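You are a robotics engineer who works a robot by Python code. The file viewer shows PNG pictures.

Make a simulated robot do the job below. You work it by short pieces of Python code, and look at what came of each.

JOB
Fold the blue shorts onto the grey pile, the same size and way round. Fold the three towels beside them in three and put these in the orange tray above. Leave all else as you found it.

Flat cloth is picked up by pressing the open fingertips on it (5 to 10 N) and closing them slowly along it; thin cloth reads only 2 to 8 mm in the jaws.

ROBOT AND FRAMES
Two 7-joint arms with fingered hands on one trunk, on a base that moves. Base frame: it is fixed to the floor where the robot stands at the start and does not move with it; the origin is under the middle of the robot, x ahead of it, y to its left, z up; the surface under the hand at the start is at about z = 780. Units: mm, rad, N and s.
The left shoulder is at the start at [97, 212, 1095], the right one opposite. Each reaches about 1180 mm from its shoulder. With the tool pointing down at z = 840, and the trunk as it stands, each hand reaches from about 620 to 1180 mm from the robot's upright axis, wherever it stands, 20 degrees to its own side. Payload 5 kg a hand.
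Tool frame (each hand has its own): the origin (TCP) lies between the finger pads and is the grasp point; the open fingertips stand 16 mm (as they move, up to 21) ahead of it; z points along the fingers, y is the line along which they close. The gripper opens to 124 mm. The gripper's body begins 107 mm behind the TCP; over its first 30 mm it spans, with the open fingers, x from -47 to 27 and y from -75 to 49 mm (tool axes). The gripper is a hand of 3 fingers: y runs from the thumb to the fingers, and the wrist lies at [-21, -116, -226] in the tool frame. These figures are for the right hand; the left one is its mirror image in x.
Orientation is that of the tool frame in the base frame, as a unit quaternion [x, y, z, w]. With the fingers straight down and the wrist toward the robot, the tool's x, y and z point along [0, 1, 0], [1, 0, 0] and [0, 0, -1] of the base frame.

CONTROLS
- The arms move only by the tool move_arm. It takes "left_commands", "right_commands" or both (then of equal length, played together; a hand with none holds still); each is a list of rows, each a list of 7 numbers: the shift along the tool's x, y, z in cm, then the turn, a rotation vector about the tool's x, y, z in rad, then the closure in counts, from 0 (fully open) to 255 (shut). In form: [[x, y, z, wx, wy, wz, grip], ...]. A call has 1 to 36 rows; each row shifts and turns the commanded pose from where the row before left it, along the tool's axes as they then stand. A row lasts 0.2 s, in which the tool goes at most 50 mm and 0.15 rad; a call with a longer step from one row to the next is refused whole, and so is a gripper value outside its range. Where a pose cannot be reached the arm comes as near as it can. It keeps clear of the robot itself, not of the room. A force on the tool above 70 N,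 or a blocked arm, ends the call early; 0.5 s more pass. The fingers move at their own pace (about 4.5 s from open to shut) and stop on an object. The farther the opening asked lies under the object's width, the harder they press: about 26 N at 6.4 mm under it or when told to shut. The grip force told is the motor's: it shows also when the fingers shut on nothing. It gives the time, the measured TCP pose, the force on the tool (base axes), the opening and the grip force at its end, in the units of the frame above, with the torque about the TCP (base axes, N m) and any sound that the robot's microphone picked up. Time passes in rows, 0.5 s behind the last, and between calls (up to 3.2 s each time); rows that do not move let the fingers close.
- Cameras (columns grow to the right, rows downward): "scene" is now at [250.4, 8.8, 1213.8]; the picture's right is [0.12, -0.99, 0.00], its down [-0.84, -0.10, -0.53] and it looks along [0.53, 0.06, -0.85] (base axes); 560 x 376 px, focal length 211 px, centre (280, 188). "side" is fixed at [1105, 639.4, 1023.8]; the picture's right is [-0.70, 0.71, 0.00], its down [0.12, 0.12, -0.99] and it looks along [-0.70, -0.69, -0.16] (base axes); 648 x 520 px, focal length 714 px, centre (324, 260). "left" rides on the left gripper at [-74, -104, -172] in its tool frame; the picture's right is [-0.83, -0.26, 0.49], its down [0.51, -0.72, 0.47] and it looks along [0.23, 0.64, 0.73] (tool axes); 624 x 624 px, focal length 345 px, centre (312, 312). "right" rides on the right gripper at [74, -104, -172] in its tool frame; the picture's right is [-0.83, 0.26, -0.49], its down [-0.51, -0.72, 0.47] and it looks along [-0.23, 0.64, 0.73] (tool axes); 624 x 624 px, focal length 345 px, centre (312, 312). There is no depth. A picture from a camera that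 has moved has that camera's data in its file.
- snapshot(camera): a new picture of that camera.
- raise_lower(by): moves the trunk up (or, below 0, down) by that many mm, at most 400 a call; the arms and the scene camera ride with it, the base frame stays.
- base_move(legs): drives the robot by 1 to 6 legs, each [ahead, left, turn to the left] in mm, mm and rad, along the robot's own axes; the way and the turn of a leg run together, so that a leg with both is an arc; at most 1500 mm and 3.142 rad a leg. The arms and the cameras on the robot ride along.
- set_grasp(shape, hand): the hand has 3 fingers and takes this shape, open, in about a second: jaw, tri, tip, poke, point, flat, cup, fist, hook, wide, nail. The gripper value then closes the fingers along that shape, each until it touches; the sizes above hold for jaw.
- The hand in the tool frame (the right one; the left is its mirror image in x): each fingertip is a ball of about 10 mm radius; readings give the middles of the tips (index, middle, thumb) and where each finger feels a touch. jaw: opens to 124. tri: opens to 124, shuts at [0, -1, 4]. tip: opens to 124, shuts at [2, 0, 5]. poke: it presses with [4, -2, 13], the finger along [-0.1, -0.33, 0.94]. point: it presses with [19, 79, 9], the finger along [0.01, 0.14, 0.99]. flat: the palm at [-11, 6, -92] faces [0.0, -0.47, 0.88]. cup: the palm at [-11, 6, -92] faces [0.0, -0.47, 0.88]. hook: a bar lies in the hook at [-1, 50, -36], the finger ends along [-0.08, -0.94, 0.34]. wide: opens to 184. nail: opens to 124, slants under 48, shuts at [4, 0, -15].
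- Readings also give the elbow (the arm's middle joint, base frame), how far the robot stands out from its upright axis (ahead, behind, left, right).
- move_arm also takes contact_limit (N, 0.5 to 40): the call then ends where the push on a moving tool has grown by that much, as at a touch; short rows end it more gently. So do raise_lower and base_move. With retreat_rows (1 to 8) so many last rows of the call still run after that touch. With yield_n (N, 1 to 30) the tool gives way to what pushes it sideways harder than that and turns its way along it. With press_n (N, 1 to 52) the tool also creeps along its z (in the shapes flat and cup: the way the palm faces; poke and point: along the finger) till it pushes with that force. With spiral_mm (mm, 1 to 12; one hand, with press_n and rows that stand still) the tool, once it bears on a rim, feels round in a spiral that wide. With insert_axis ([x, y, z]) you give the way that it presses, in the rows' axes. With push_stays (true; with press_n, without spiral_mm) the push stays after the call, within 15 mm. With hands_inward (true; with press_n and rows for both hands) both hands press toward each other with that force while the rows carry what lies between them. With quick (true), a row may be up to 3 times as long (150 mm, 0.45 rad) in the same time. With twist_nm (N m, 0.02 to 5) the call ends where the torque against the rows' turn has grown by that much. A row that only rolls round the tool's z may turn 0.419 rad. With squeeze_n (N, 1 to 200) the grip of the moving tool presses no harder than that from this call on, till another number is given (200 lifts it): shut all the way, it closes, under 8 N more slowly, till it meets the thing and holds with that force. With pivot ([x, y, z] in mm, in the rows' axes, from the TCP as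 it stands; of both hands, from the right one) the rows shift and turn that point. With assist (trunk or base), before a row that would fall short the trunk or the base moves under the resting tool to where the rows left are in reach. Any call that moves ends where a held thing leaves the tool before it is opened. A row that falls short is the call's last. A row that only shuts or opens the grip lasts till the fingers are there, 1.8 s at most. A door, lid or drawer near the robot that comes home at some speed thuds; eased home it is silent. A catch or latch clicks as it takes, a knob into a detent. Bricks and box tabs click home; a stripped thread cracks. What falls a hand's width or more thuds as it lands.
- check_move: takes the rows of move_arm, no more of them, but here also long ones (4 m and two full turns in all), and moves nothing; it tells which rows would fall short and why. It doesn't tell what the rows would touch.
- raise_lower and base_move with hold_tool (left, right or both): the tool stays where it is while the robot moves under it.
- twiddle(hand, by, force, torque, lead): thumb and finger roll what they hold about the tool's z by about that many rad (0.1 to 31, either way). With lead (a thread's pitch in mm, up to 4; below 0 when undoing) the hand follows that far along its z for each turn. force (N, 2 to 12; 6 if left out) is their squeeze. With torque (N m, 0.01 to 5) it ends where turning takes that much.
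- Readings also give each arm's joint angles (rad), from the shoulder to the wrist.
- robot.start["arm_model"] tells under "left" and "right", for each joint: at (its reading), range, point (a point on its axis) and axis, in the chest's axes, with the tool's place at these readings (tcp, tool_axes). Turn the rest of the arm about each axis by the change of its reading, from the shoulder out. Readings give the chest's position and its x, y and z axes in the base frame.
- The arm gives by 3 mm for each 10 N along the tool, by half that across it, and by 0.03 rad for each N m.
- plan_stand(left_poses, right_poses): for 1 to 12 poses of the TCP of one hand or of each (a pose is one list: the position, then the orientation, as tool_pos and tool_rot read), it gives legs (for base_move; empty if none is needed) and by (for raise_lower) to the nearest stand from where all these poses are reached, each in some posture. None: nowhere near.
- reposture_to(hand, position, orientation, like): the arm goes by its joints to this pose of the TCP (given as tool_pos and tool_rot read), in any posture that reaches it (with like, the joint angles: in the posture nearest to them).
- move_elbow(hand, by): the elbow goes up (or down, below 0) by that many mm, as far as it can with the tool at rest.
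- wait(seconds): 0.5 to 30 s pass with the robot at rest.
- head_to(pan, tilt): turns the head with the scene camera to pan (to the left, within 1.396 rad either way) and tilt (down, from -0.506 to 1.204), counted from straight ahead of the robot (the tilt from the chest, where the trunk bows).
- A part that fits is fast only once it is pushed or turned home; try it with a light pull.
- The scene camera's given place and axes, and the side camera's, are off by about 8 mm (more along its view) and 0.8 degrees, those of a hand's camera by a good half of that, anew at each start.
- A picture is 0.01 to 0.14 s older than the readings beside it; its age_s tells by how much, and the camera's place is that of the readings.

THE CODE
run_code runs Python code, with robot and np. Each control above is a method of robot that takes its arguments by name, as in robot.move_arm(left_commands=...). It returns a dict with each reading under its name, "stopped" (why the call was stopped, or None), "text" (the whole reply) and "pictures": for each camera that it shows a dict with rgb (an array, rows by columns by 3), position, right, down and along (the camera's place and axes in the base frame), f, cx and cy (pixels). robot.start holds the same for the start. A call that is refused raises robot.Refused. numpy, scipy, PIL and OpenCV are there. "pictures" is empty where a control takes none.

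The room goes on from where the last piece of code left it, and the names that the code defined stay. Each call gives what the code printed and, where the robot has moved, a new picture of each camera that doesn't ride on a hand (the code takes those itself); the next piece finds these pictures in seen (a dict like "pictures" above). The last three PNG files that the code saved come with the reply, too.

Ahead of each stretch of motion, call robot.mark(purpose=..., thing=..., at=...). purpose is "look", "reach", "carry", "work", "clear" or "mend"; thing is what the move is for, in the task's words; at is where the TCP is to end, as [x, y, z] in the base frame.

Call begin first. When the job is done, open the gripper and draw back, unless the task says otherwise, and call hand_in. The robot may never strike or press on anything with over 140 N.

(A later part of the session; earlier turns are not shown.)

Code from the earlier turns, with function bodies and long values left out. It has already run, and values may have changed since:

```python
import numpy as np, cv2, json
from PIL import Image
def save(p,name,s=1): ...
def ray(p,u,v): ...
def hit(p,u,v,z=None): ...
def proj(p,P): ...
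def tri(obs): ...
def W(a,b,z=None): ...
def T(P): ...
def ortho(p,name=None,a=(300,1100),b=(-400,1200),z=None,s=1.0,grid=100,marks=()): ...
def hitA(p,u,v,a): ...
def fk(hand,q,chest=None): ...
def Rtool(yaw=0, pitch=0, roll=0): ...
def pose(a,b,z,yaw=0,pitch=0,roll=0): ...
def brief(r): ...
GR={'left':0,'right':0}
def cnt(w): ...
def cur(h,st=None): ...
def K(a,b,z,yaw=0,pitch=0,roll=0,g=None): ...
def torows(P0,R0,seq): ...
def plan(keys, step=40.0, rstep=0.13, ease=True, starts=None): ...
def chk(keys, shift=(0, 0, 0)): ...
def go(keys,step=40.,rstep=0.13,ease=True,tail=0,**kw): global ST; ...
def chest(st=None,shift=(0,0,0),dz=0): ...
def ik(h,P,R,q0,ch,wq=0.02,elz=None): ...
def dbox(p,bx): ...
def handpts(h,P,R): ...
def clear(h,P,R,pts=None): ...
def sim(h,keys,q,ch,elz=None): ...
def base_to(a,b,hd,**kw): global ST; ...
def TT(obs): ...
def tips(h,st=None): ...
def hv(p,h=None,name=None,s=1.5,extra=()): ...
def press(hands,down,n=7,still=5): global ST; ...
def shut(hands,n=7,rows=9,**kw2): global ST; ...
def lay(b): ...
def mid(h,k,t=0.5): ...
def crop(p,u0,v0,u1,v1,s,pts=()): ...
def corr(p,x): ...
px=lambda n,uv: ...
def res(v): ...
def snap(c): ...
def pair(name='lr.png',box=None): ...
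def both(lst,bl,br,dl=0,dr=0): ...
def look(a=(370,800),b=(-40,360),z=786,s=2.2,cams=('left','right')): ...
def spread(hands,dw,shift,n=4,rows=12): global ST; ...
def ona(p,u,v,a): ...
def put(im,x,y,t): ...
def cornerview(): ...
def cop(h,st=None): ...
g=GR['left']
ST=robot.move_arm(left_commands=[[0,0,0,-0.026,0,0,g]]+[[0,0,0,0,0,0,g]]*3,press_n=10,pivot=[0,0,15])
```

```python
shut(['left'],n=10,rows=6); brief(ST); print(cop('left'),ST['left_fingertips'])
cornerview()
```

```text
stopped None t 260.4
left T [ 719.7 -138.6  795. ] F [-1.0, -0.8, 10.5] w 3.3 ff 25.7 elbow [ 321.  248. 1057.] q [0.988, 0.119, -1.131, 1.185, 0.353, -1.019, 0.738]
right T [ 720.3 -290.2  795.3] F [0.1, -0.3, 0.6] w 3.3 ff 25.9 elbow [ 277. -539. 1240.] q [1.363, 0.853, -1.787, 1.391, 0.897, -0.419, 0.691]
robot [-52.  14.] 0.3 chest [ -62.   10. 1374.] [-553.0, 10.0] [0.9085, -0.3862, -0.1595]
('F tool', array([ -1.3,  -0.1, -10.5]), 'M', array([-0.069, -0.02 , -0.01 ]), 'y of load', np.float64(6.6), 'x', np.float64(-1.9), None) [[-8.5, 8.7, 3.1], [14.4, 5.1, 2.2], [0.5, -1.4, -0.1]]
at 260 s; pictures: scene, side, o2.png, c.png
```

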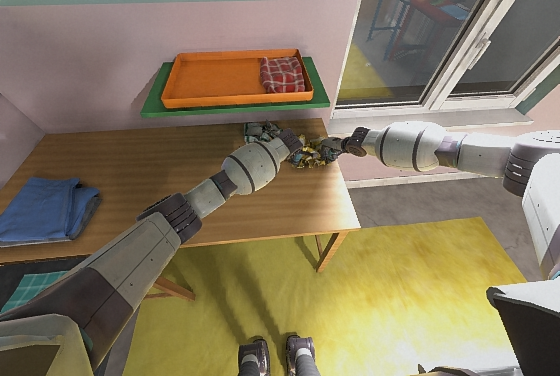

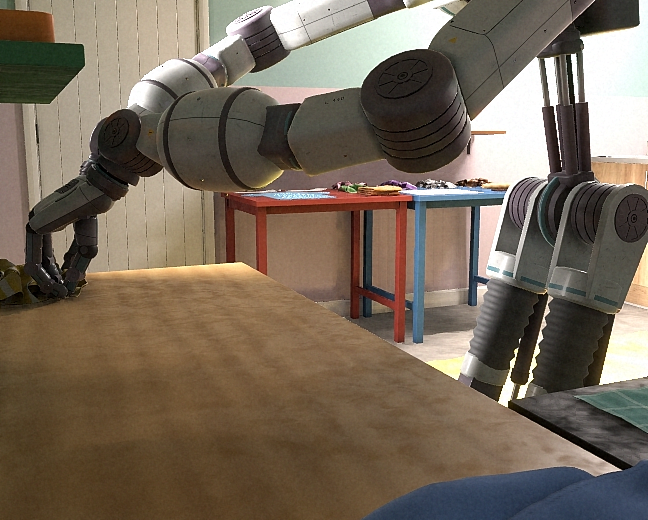

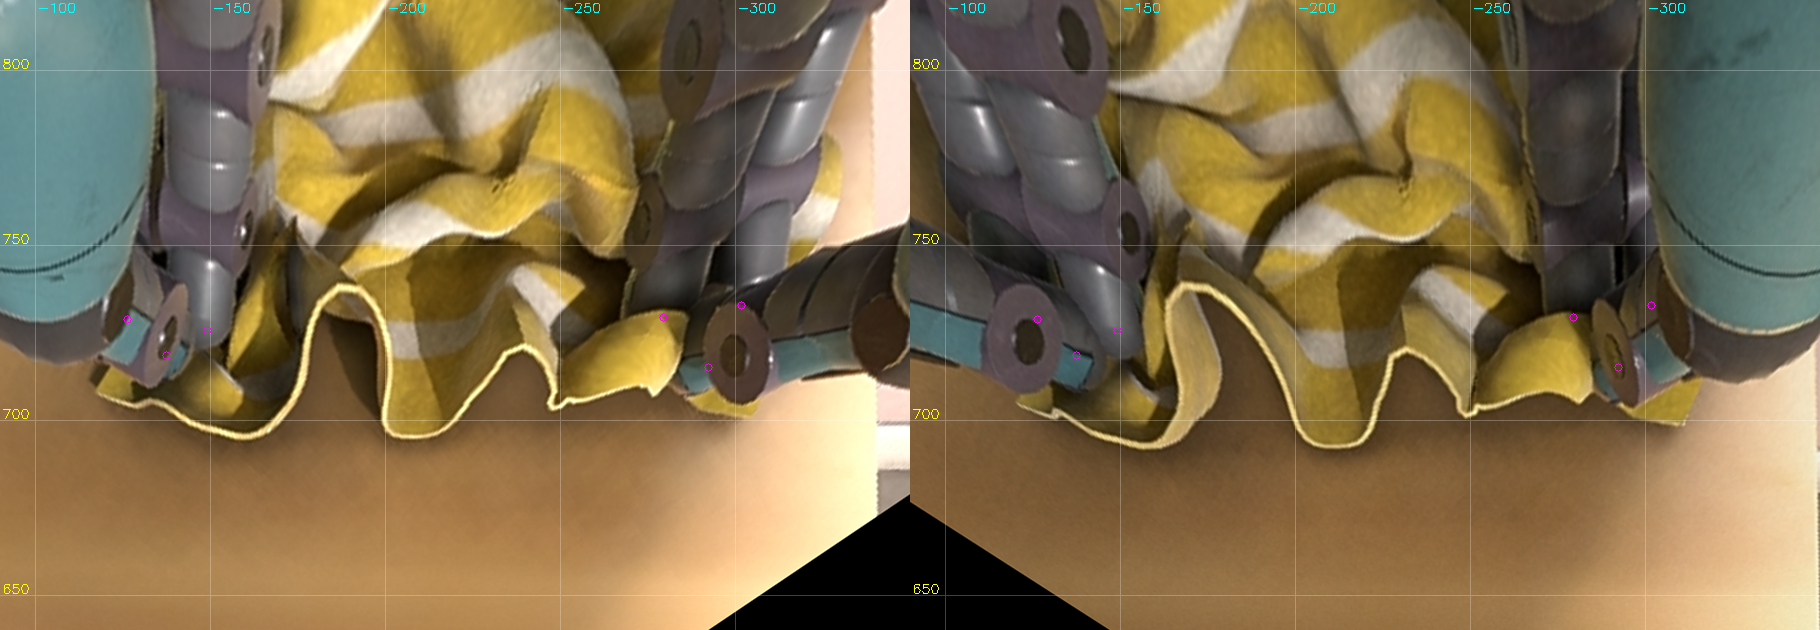

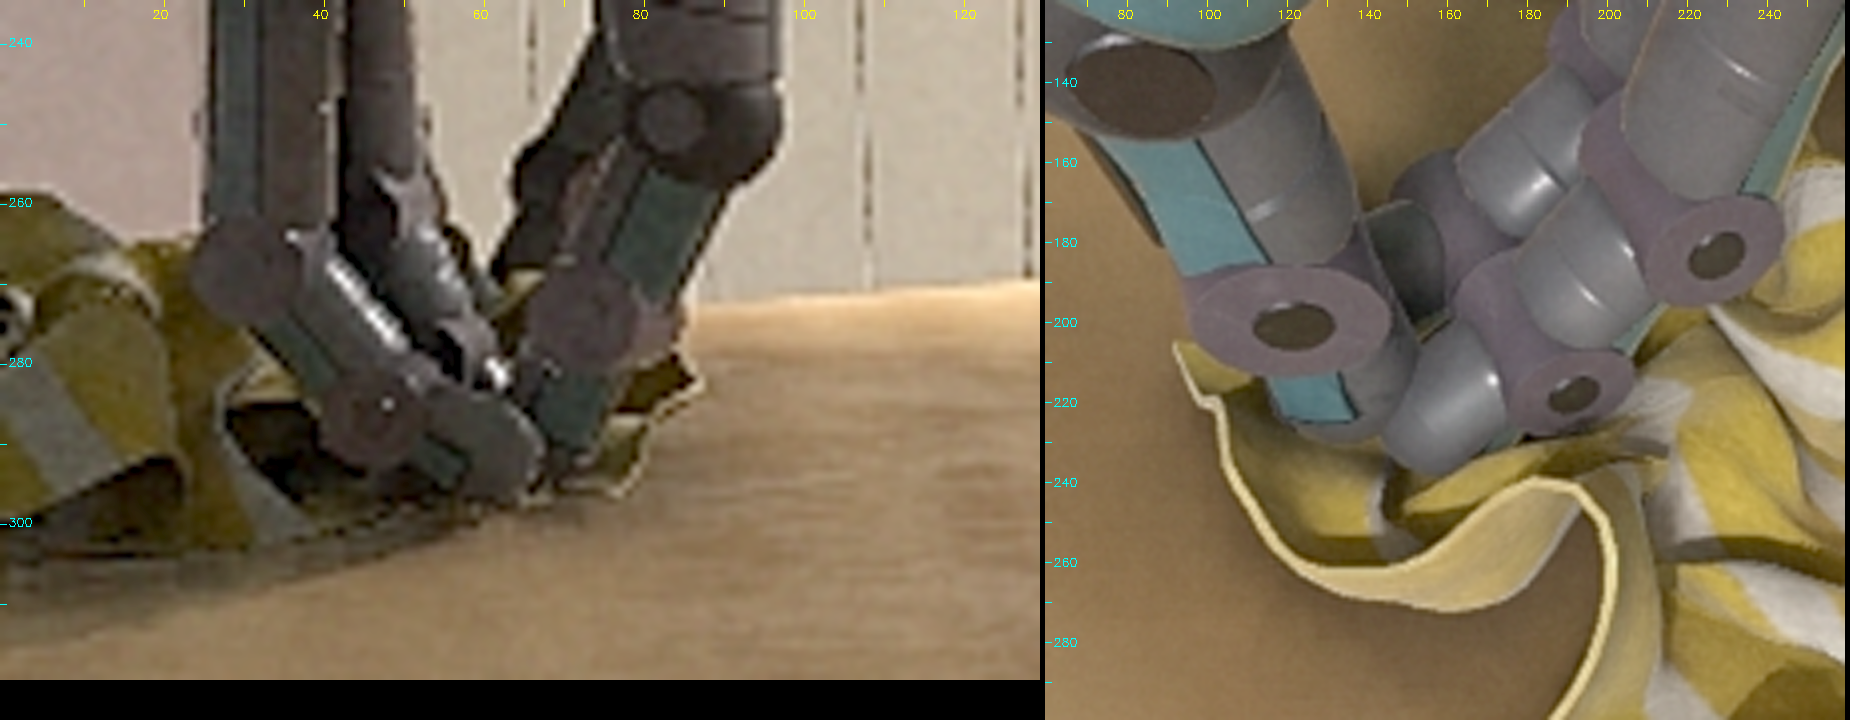

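```python
robot.mark(purpose='work',thing='lift the yellow towel by its corners',at=list(map(float,W(705,-290,830))))
go({'left':[K(712,-135,828,-17,1)],'right':[K(712,-290,828,18,3)]},step=8)
brief(ST); print(ST['left_fingertips'],ST['right_fingertips'])
cornerview(); pair('lr.png')
```

```text
STOPPED stopped in row 6 (left hand): the held thing left the tool; the commanded pose is now the measured one
off left 9.2 0.008
stopped stopped in row 6 (left hand): the held thing left the tool; the commanded pose is now the measured one t 261.9
left T [ 712.4 -133.8  818.9] F [0.0, -0.3, -0.2] w 0.7 ff 25.9 elbow [ 322.  260. 1059.] q [0.991, 0.145, -1.119, 1.264, 0.356, -1.08, 0.744]
right T [ 713.9 -288.8  825. ] F [0.1, -0.8, 0.2] w 3.3 ff 26.1 elbow [ 267. -551. 1255.] q [1.393, 0.895, -1.775, 1.463, 0.92, -0.459, 0.681]
robot [-52.  14.] 0.3 chest [ -61.   10. 1374.] [-553.0, 10.0] [0.9085, -0.386, -0.1604]
[[-6.9, 9.1, 3.4], [15.1, 3.3, 1.6], [0.8, -1.9, 1.1]] [[7.3, 11.5, 4.2], [-14.8, 7.9, 4.6], [-0.5, -5.9, 1.2]]
at 262 s; pictures: scene, side, o2.png, c.png, lr.png
```

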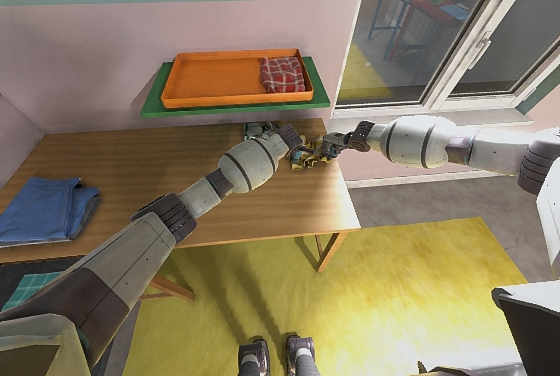

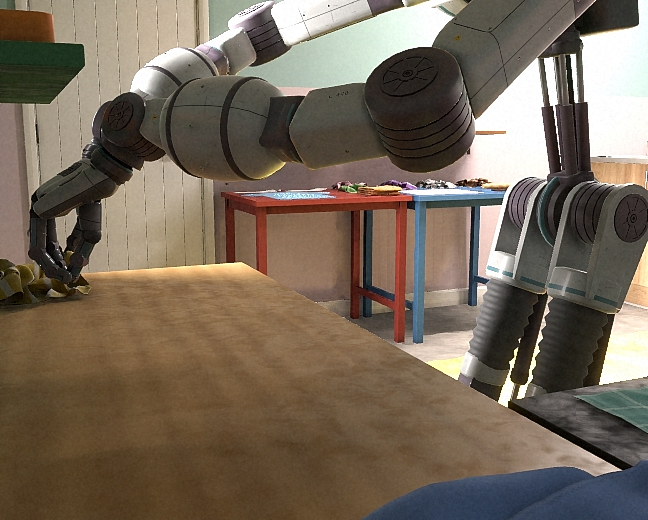

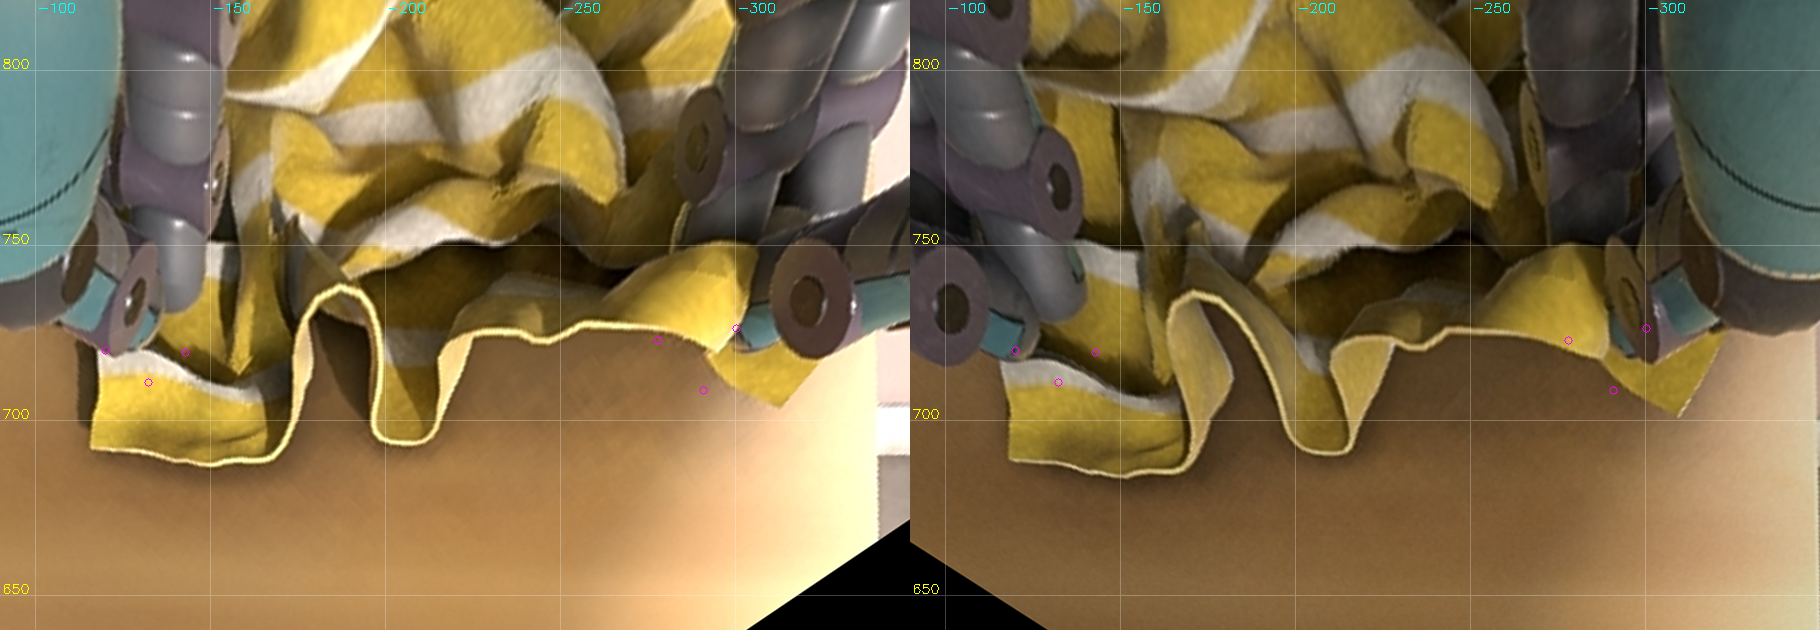

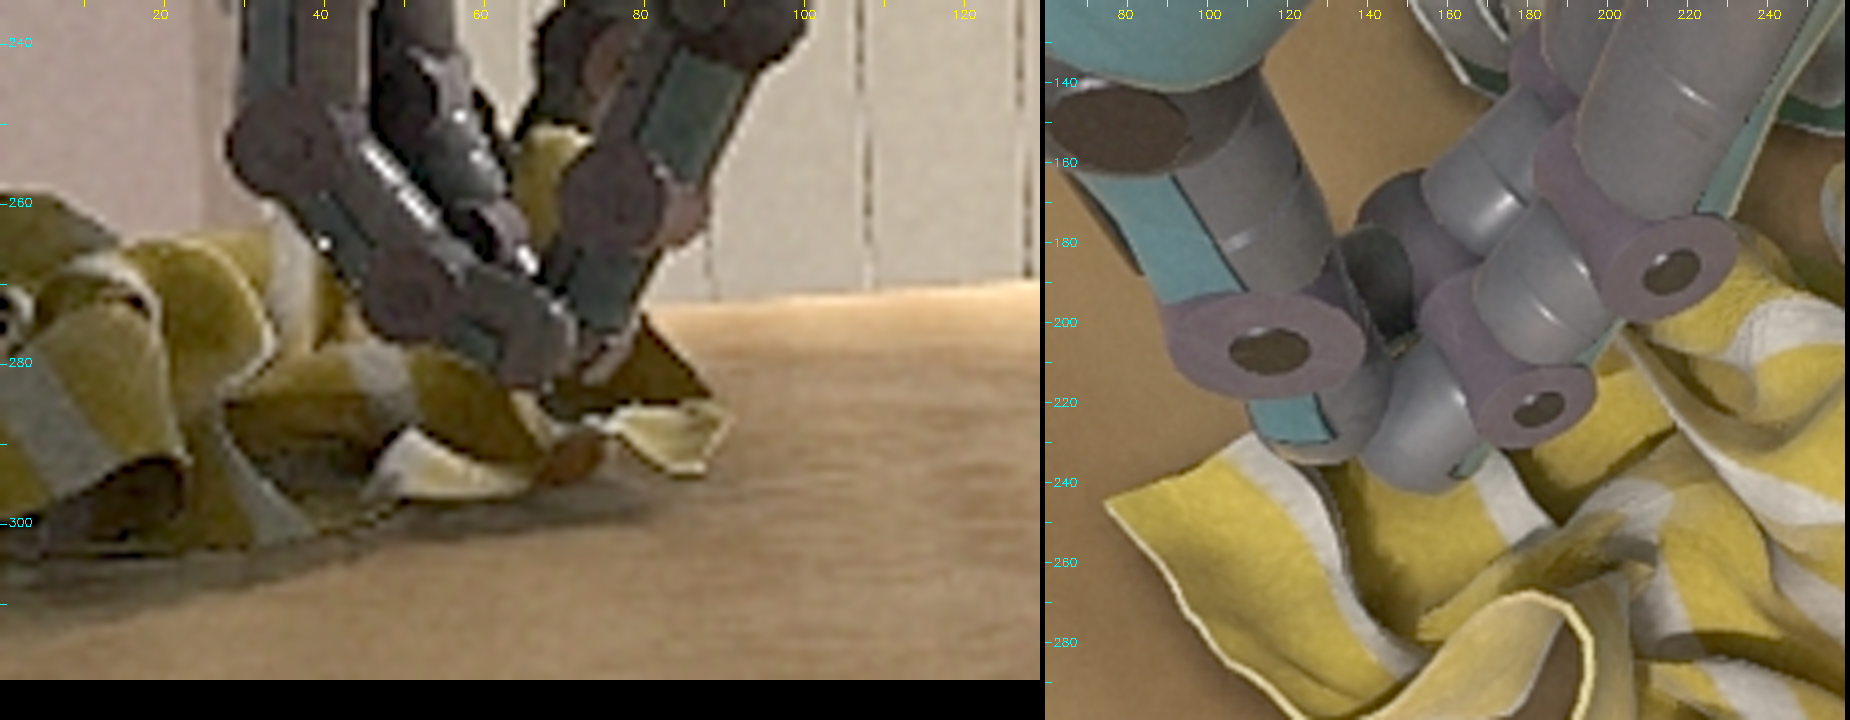

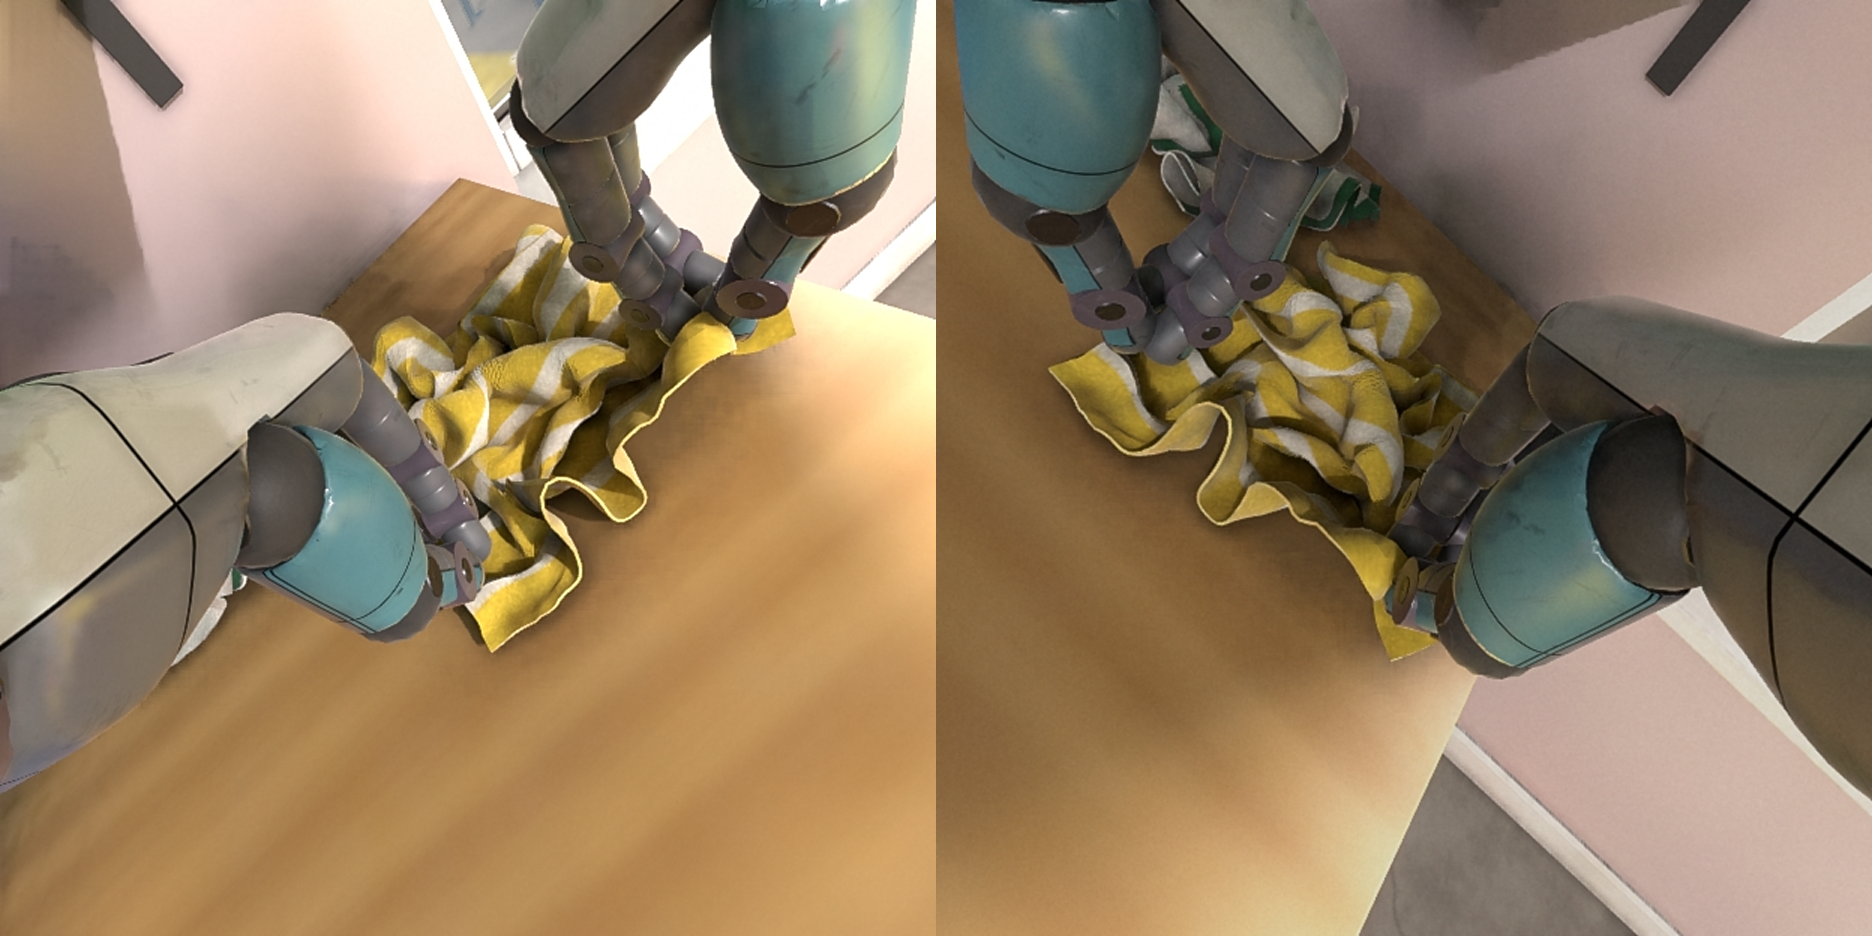

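```python
robot.mark(purpose='mend',thing='left near corner of the yellow towel (pinch anew)',at=list(map(float,W(725,-134,797))))
def yload(h):
    P,R=cur(h); F=R.T@np.array(ST[h+'_contact_force']); M=R.T@np.array(ST[h+'_ft_torque'])
    return 1000*M[0]/F[2] if abs(F[2])>2 else None
def level(hands,n=9,tries=3,lo=-0.65,hi=0.45):
    global ST
    for i in range(tries):
        rot={}
        for h in hands:
            y=yload(h); half=ST[h+'_gripper_width']/2+10
            r=None if y is None else y/half
            rot[h]=0 if r is None or lo<=r<=hi else (0.02 if r<0 else -0.02)*(1 if i<2 else 0.6)
            print(h,'share',None if r is None else round(r,2),'rock',rot[h])
        if not any(rot.values()): return
        ST=robot.move_arm(press_n=n,**{h+'_commands':[[0,0,0,rot[h],0,0,GR[h]]]+[[0,0,0,0,0,0,GR[h]]]*2 for h in hands})
    print([yload(h) for h in hands])
GR['left']=cnt(3)
go({'left':[K(720,-134,828,-15,0.8,g=cnt(25)),K(725,-134,826,-14,0.5,g=cnt(46))]},step=3,ease=False,tail=2)
go({'left':[K(725,-134,808,-14,0.5)]},step=9,ease=False)
press(['left'],12,n=9,still=4); print(T(cur('left')[0]).round(1),cop('left'))
level(['left'])
cornerview()
```

```text
[ 724.7 -134.3  796.9] ('F tool', array([ 0.2, -1. , -5.9]), 'M', array([0.164, 0.001, 0.02 ]), 'y of load', np.float64(-27.8), 'x', np.float64(0.1), None)
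left share -0.89 rock 0.02
left share -0.14 rock 0
at 267 s; pictures: scene, side, o2.png, c.png
```

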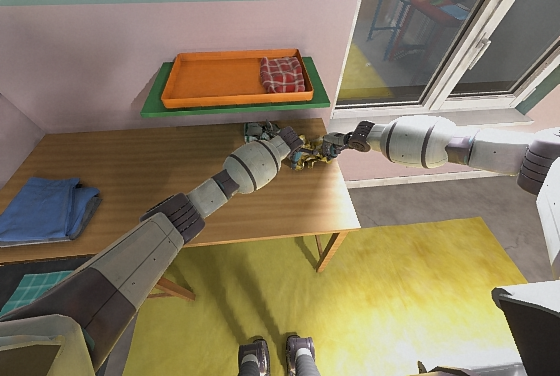

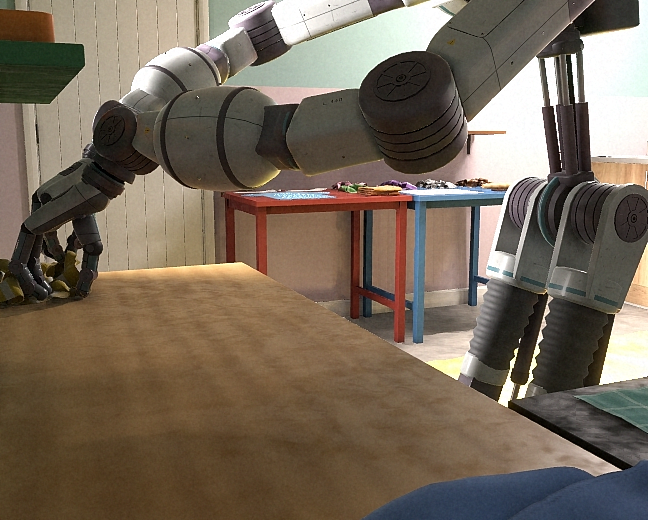

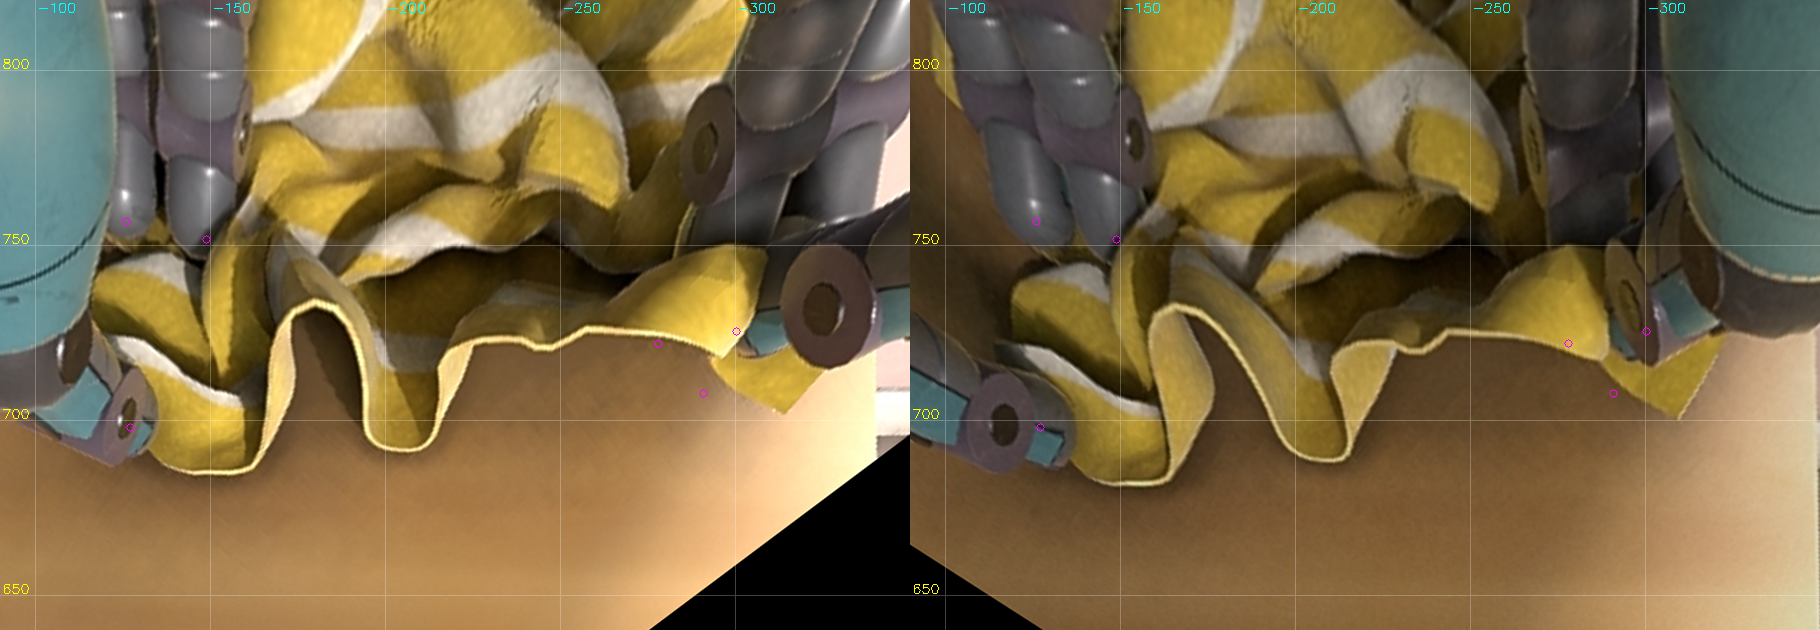

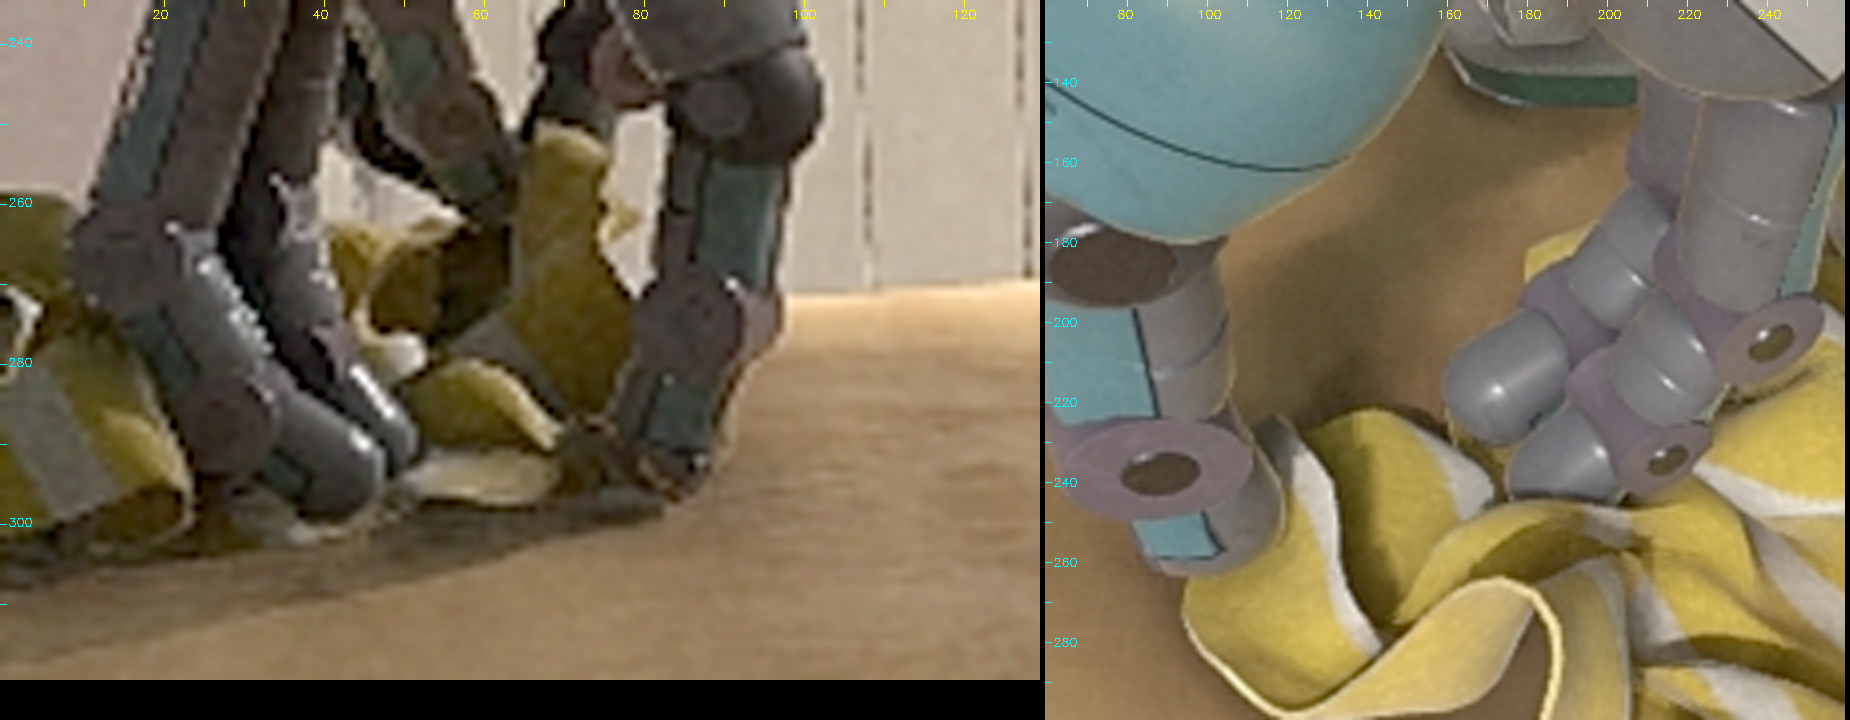

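```python
shut(['left'],n=9,rows=8); brief(ST); print(cop('left'),ST['left_fingertips'])
cornerview()
```

```text
stopped None t 270.1
left T [ 725.2 -134.8  796.5] F [-1.2, 0.7, 9.5] w 10.7 ff 25.6 elbow [ 320.  240. 1056.] q [0.983, 0.101, -1.098, 1.164, 0.333, -1.047, 0.754]
right T [ 713.  -288.8  825.6] F [0.1, -1.0, 0.0] w 3.3 ff 25.8 elbow [ 267. -551. 1255.] q [1.395, 0.895, -1.775, 1.463, 0.922, -0.461, 0.681]
robot [-52.  14.] 0.3 chest [ -61.   11. 1374.] [-553.0, 10.0] [0.9085, -0.3861, -0.1597]
('F tool', array([-0.2, -1.4, -9.5]), 'M', array([-0.112, -0.015, -0.009]), 'y of load', np.float64(11.8), 'x', np.float64(-1.6), None) [[-7.7, 15.7, 3.8], [15.0, 11.4, 3.4], [-1.5, -4.6, 0.6]]
at 270 s; pictures: scene, side, o2.png, c.png
```

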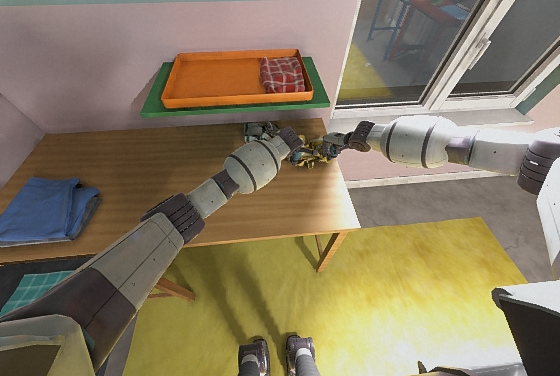

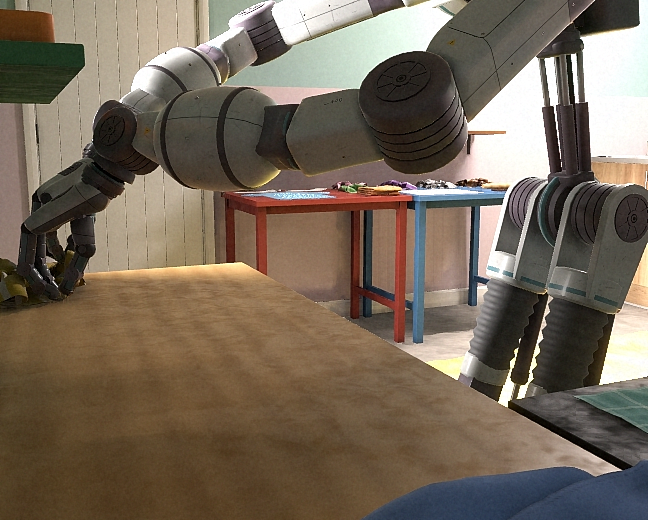

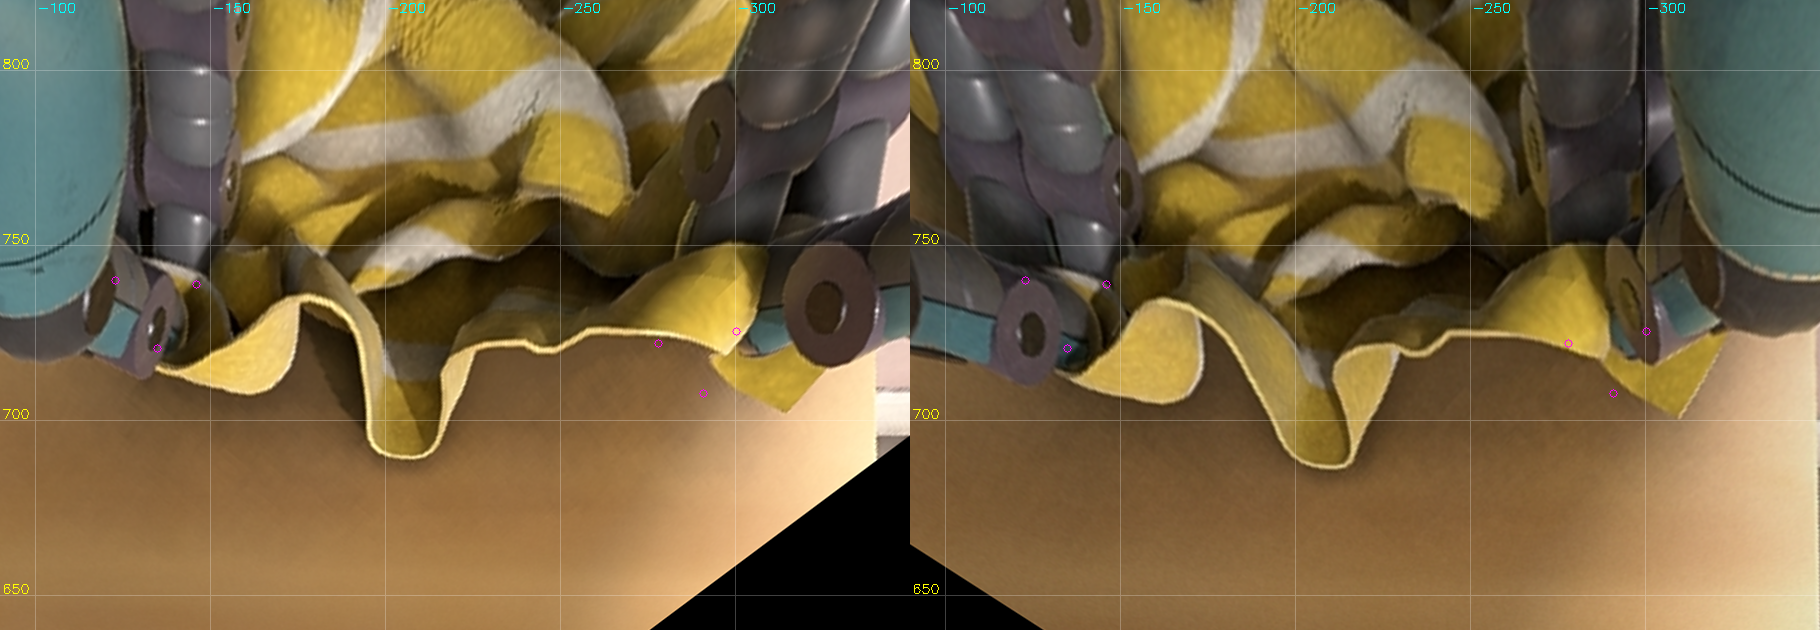

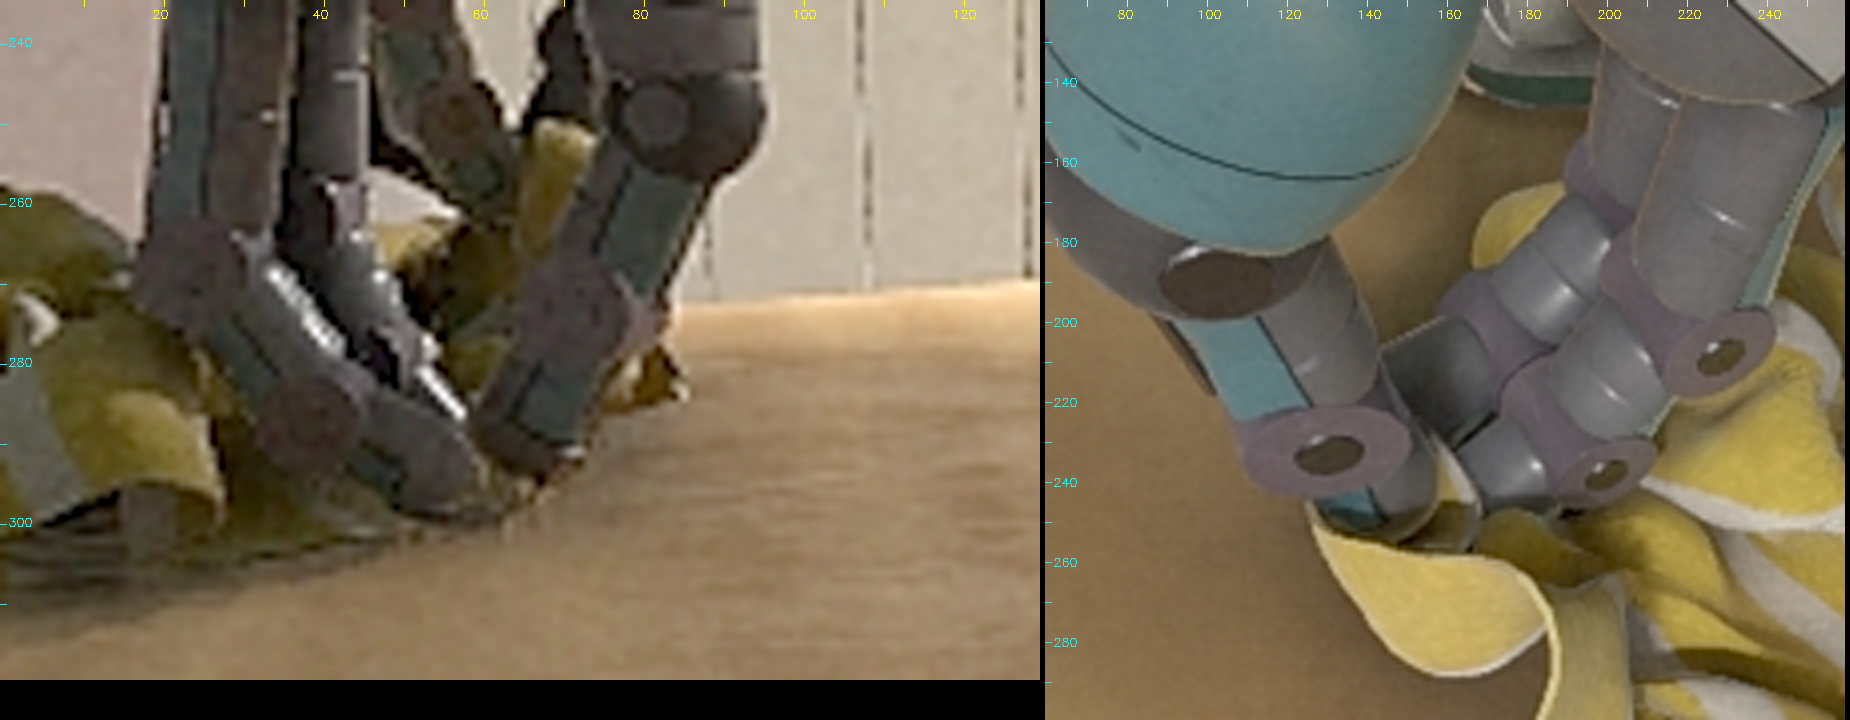

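```python
robot.mark(purpose='work',thing='shake out the yellow towel by its corners',at=list(map(float,W(540,-215,1020))))
go({'left':[K(715,-128,830,-14,1),K(650,-80,900,-14,4),K(560,-20,1010,-14,8)],'right':[K(712,-288,832,18,3),K(650,-265,900,16,4),K(560,-225,1010,14,8)]},step=25)
brief(ST); print(ST['left_fingertips'],ST['right_fingertips'])
pair('lr.png'); ps=snap('scene'); Image.fromarray(crop(ps,200,60,380,220,6)).save('s.png')
```

```text
stopped None t 273.4
left T [ 560.9  -20.9 1006.4] F [0.2, -0.3, -0.9] w 9.6 ff 26.4 elbow [ 271.  419. 1064.] q [0.913, 0.483, -1.005, 2.084, 0.319, -1.515, 0.906]
right T [ 560.4 -225.3 1009.3] F [0.2, -1.0, -0.3] w 3.3 ff 26.3 elbow [ 166. -631. 1307.] q [1.436, 1.185, -1.599, 2.168, 0.621, -0.888, 1.073]
robot [-52.  14.] 0.3 chest [ -60.   10. 1374.] [-553.0, 10.0] [0.9084, -0.386, -0.1608]
[[-8.9, 15.4, 5.4], [15.0, 11.4, 3.4], [-1.5, -4.6, 0.6]] [[7.3, 11.5, 4.2], [-14.8, 7.9, 4.6], [-0.5, -5.9, 1.2]]
at 274 s; pictures: scene, side, lr.png, s.png
```

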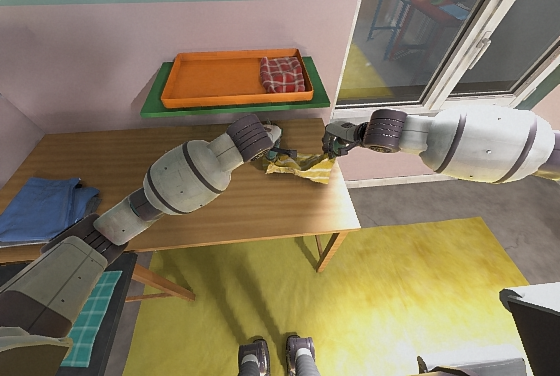

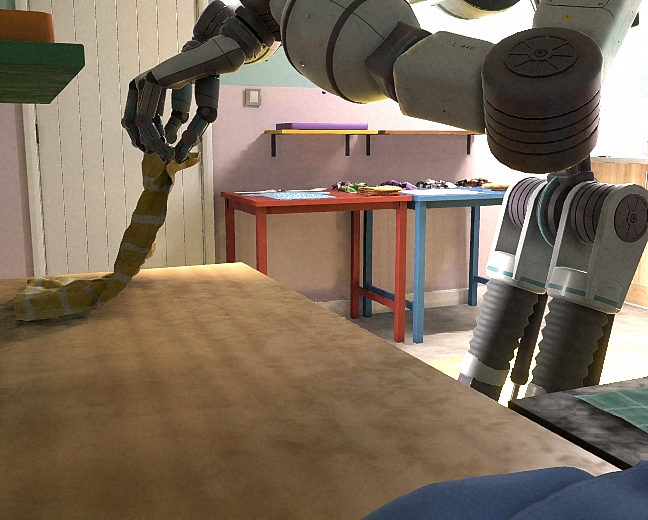

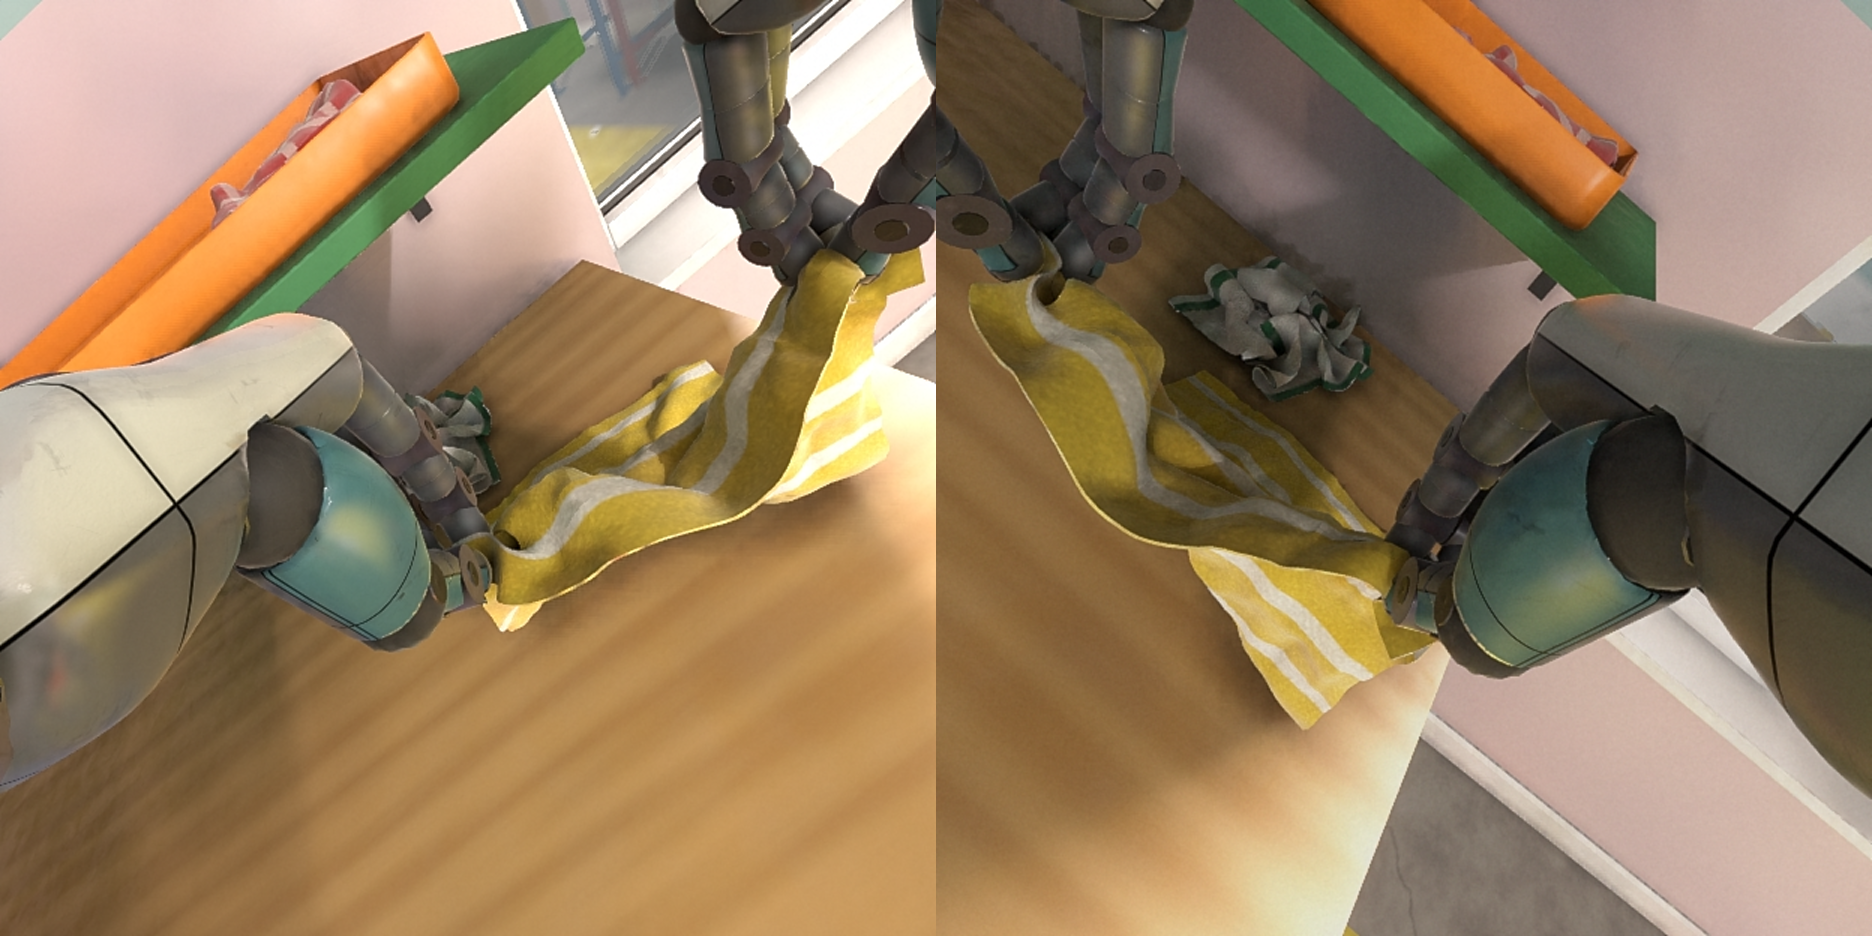

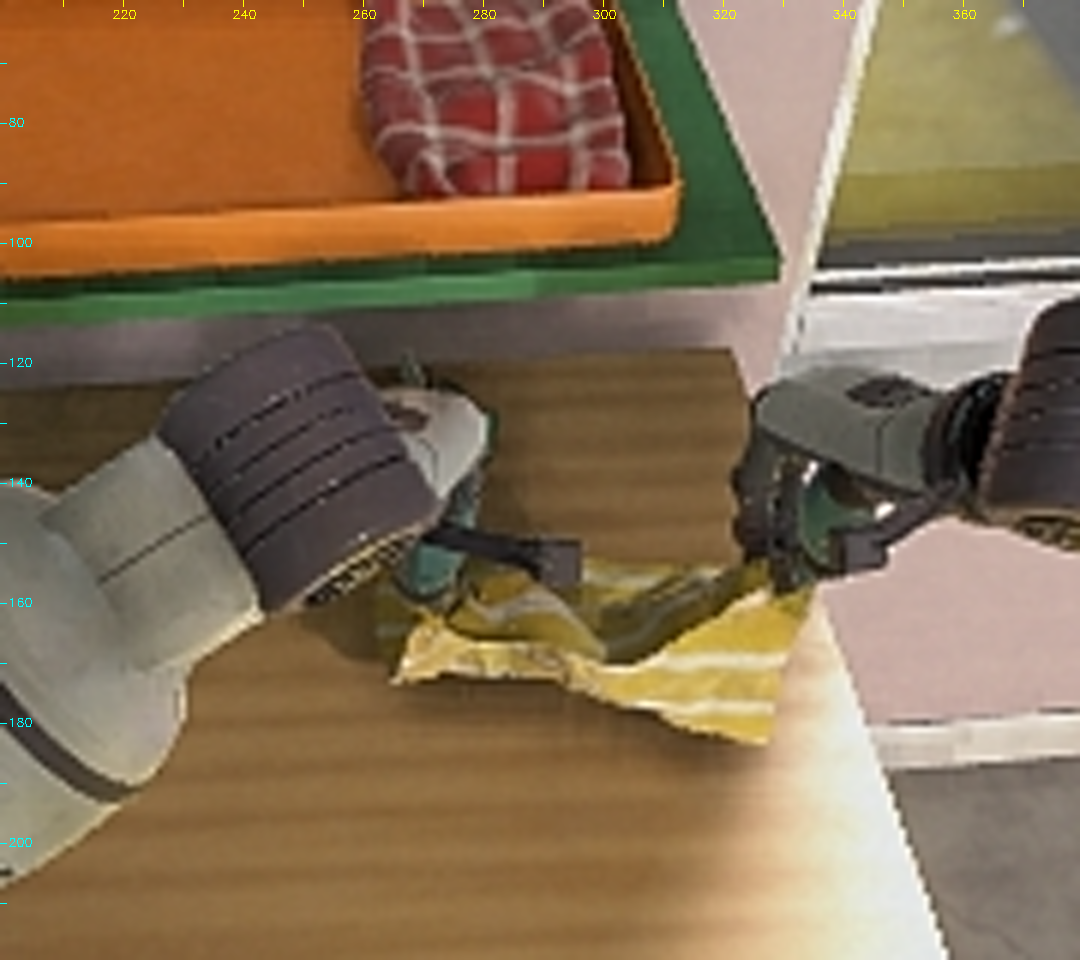

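```python
kl=[K(520,70,1130,-12,6),K(495,150,1240,-10,5)]; kr=[K(520,-155,1130,12,6),K(495,-88,1240,10,5)]
print(chk({'left':kl,'right':kr}))
go({'left':kl,'right':kr},step=32)
base_to(-232,128,0)
brief(ST)
pair('lr.png'); ps=snap('scene'); save(ps,'s.png',2)
```

```text
every row is in reach
left fingertips at the last pose, as now bent (base frame): [[524.0, -73.0, 1237.0], [533.0, -51.0, 1238.0], [511.0, -57.0, 1240.0]]
right fingertips at the last pose, as now bent (base frame): [[433.0, -272.0, 1237.0], [425.0, -293.0, 1237.0], [415.0, -275.0, 1239.0]]
stopped None t 279.4
left T [ 317.2  260.2 1239.5] F [-0.4, -0.5, -0.3] w 9.6 ff 26.0 elbow [  94.  665. 1211.] q [1.18, 0.808, -0.695, 2.361, 0.92, -1.785, 0.934]
right T [ 314.5   21.6 1239.1] F [0.7, -0.8, -0.1] w 3.3 ff 26.2 elbow [  90. -451. 1396.] q [1.796, 0.929, -1.415, 2.358, 1.042, -1.461, 1.267]
robot [-233.  126.] -0.5 chest [-240.  125. 1373.] [-553.0, 10.0] [0.9046, -0.3945, -0.1616]
at 280 s; pictures: scene, side, lr.png, s.png
```

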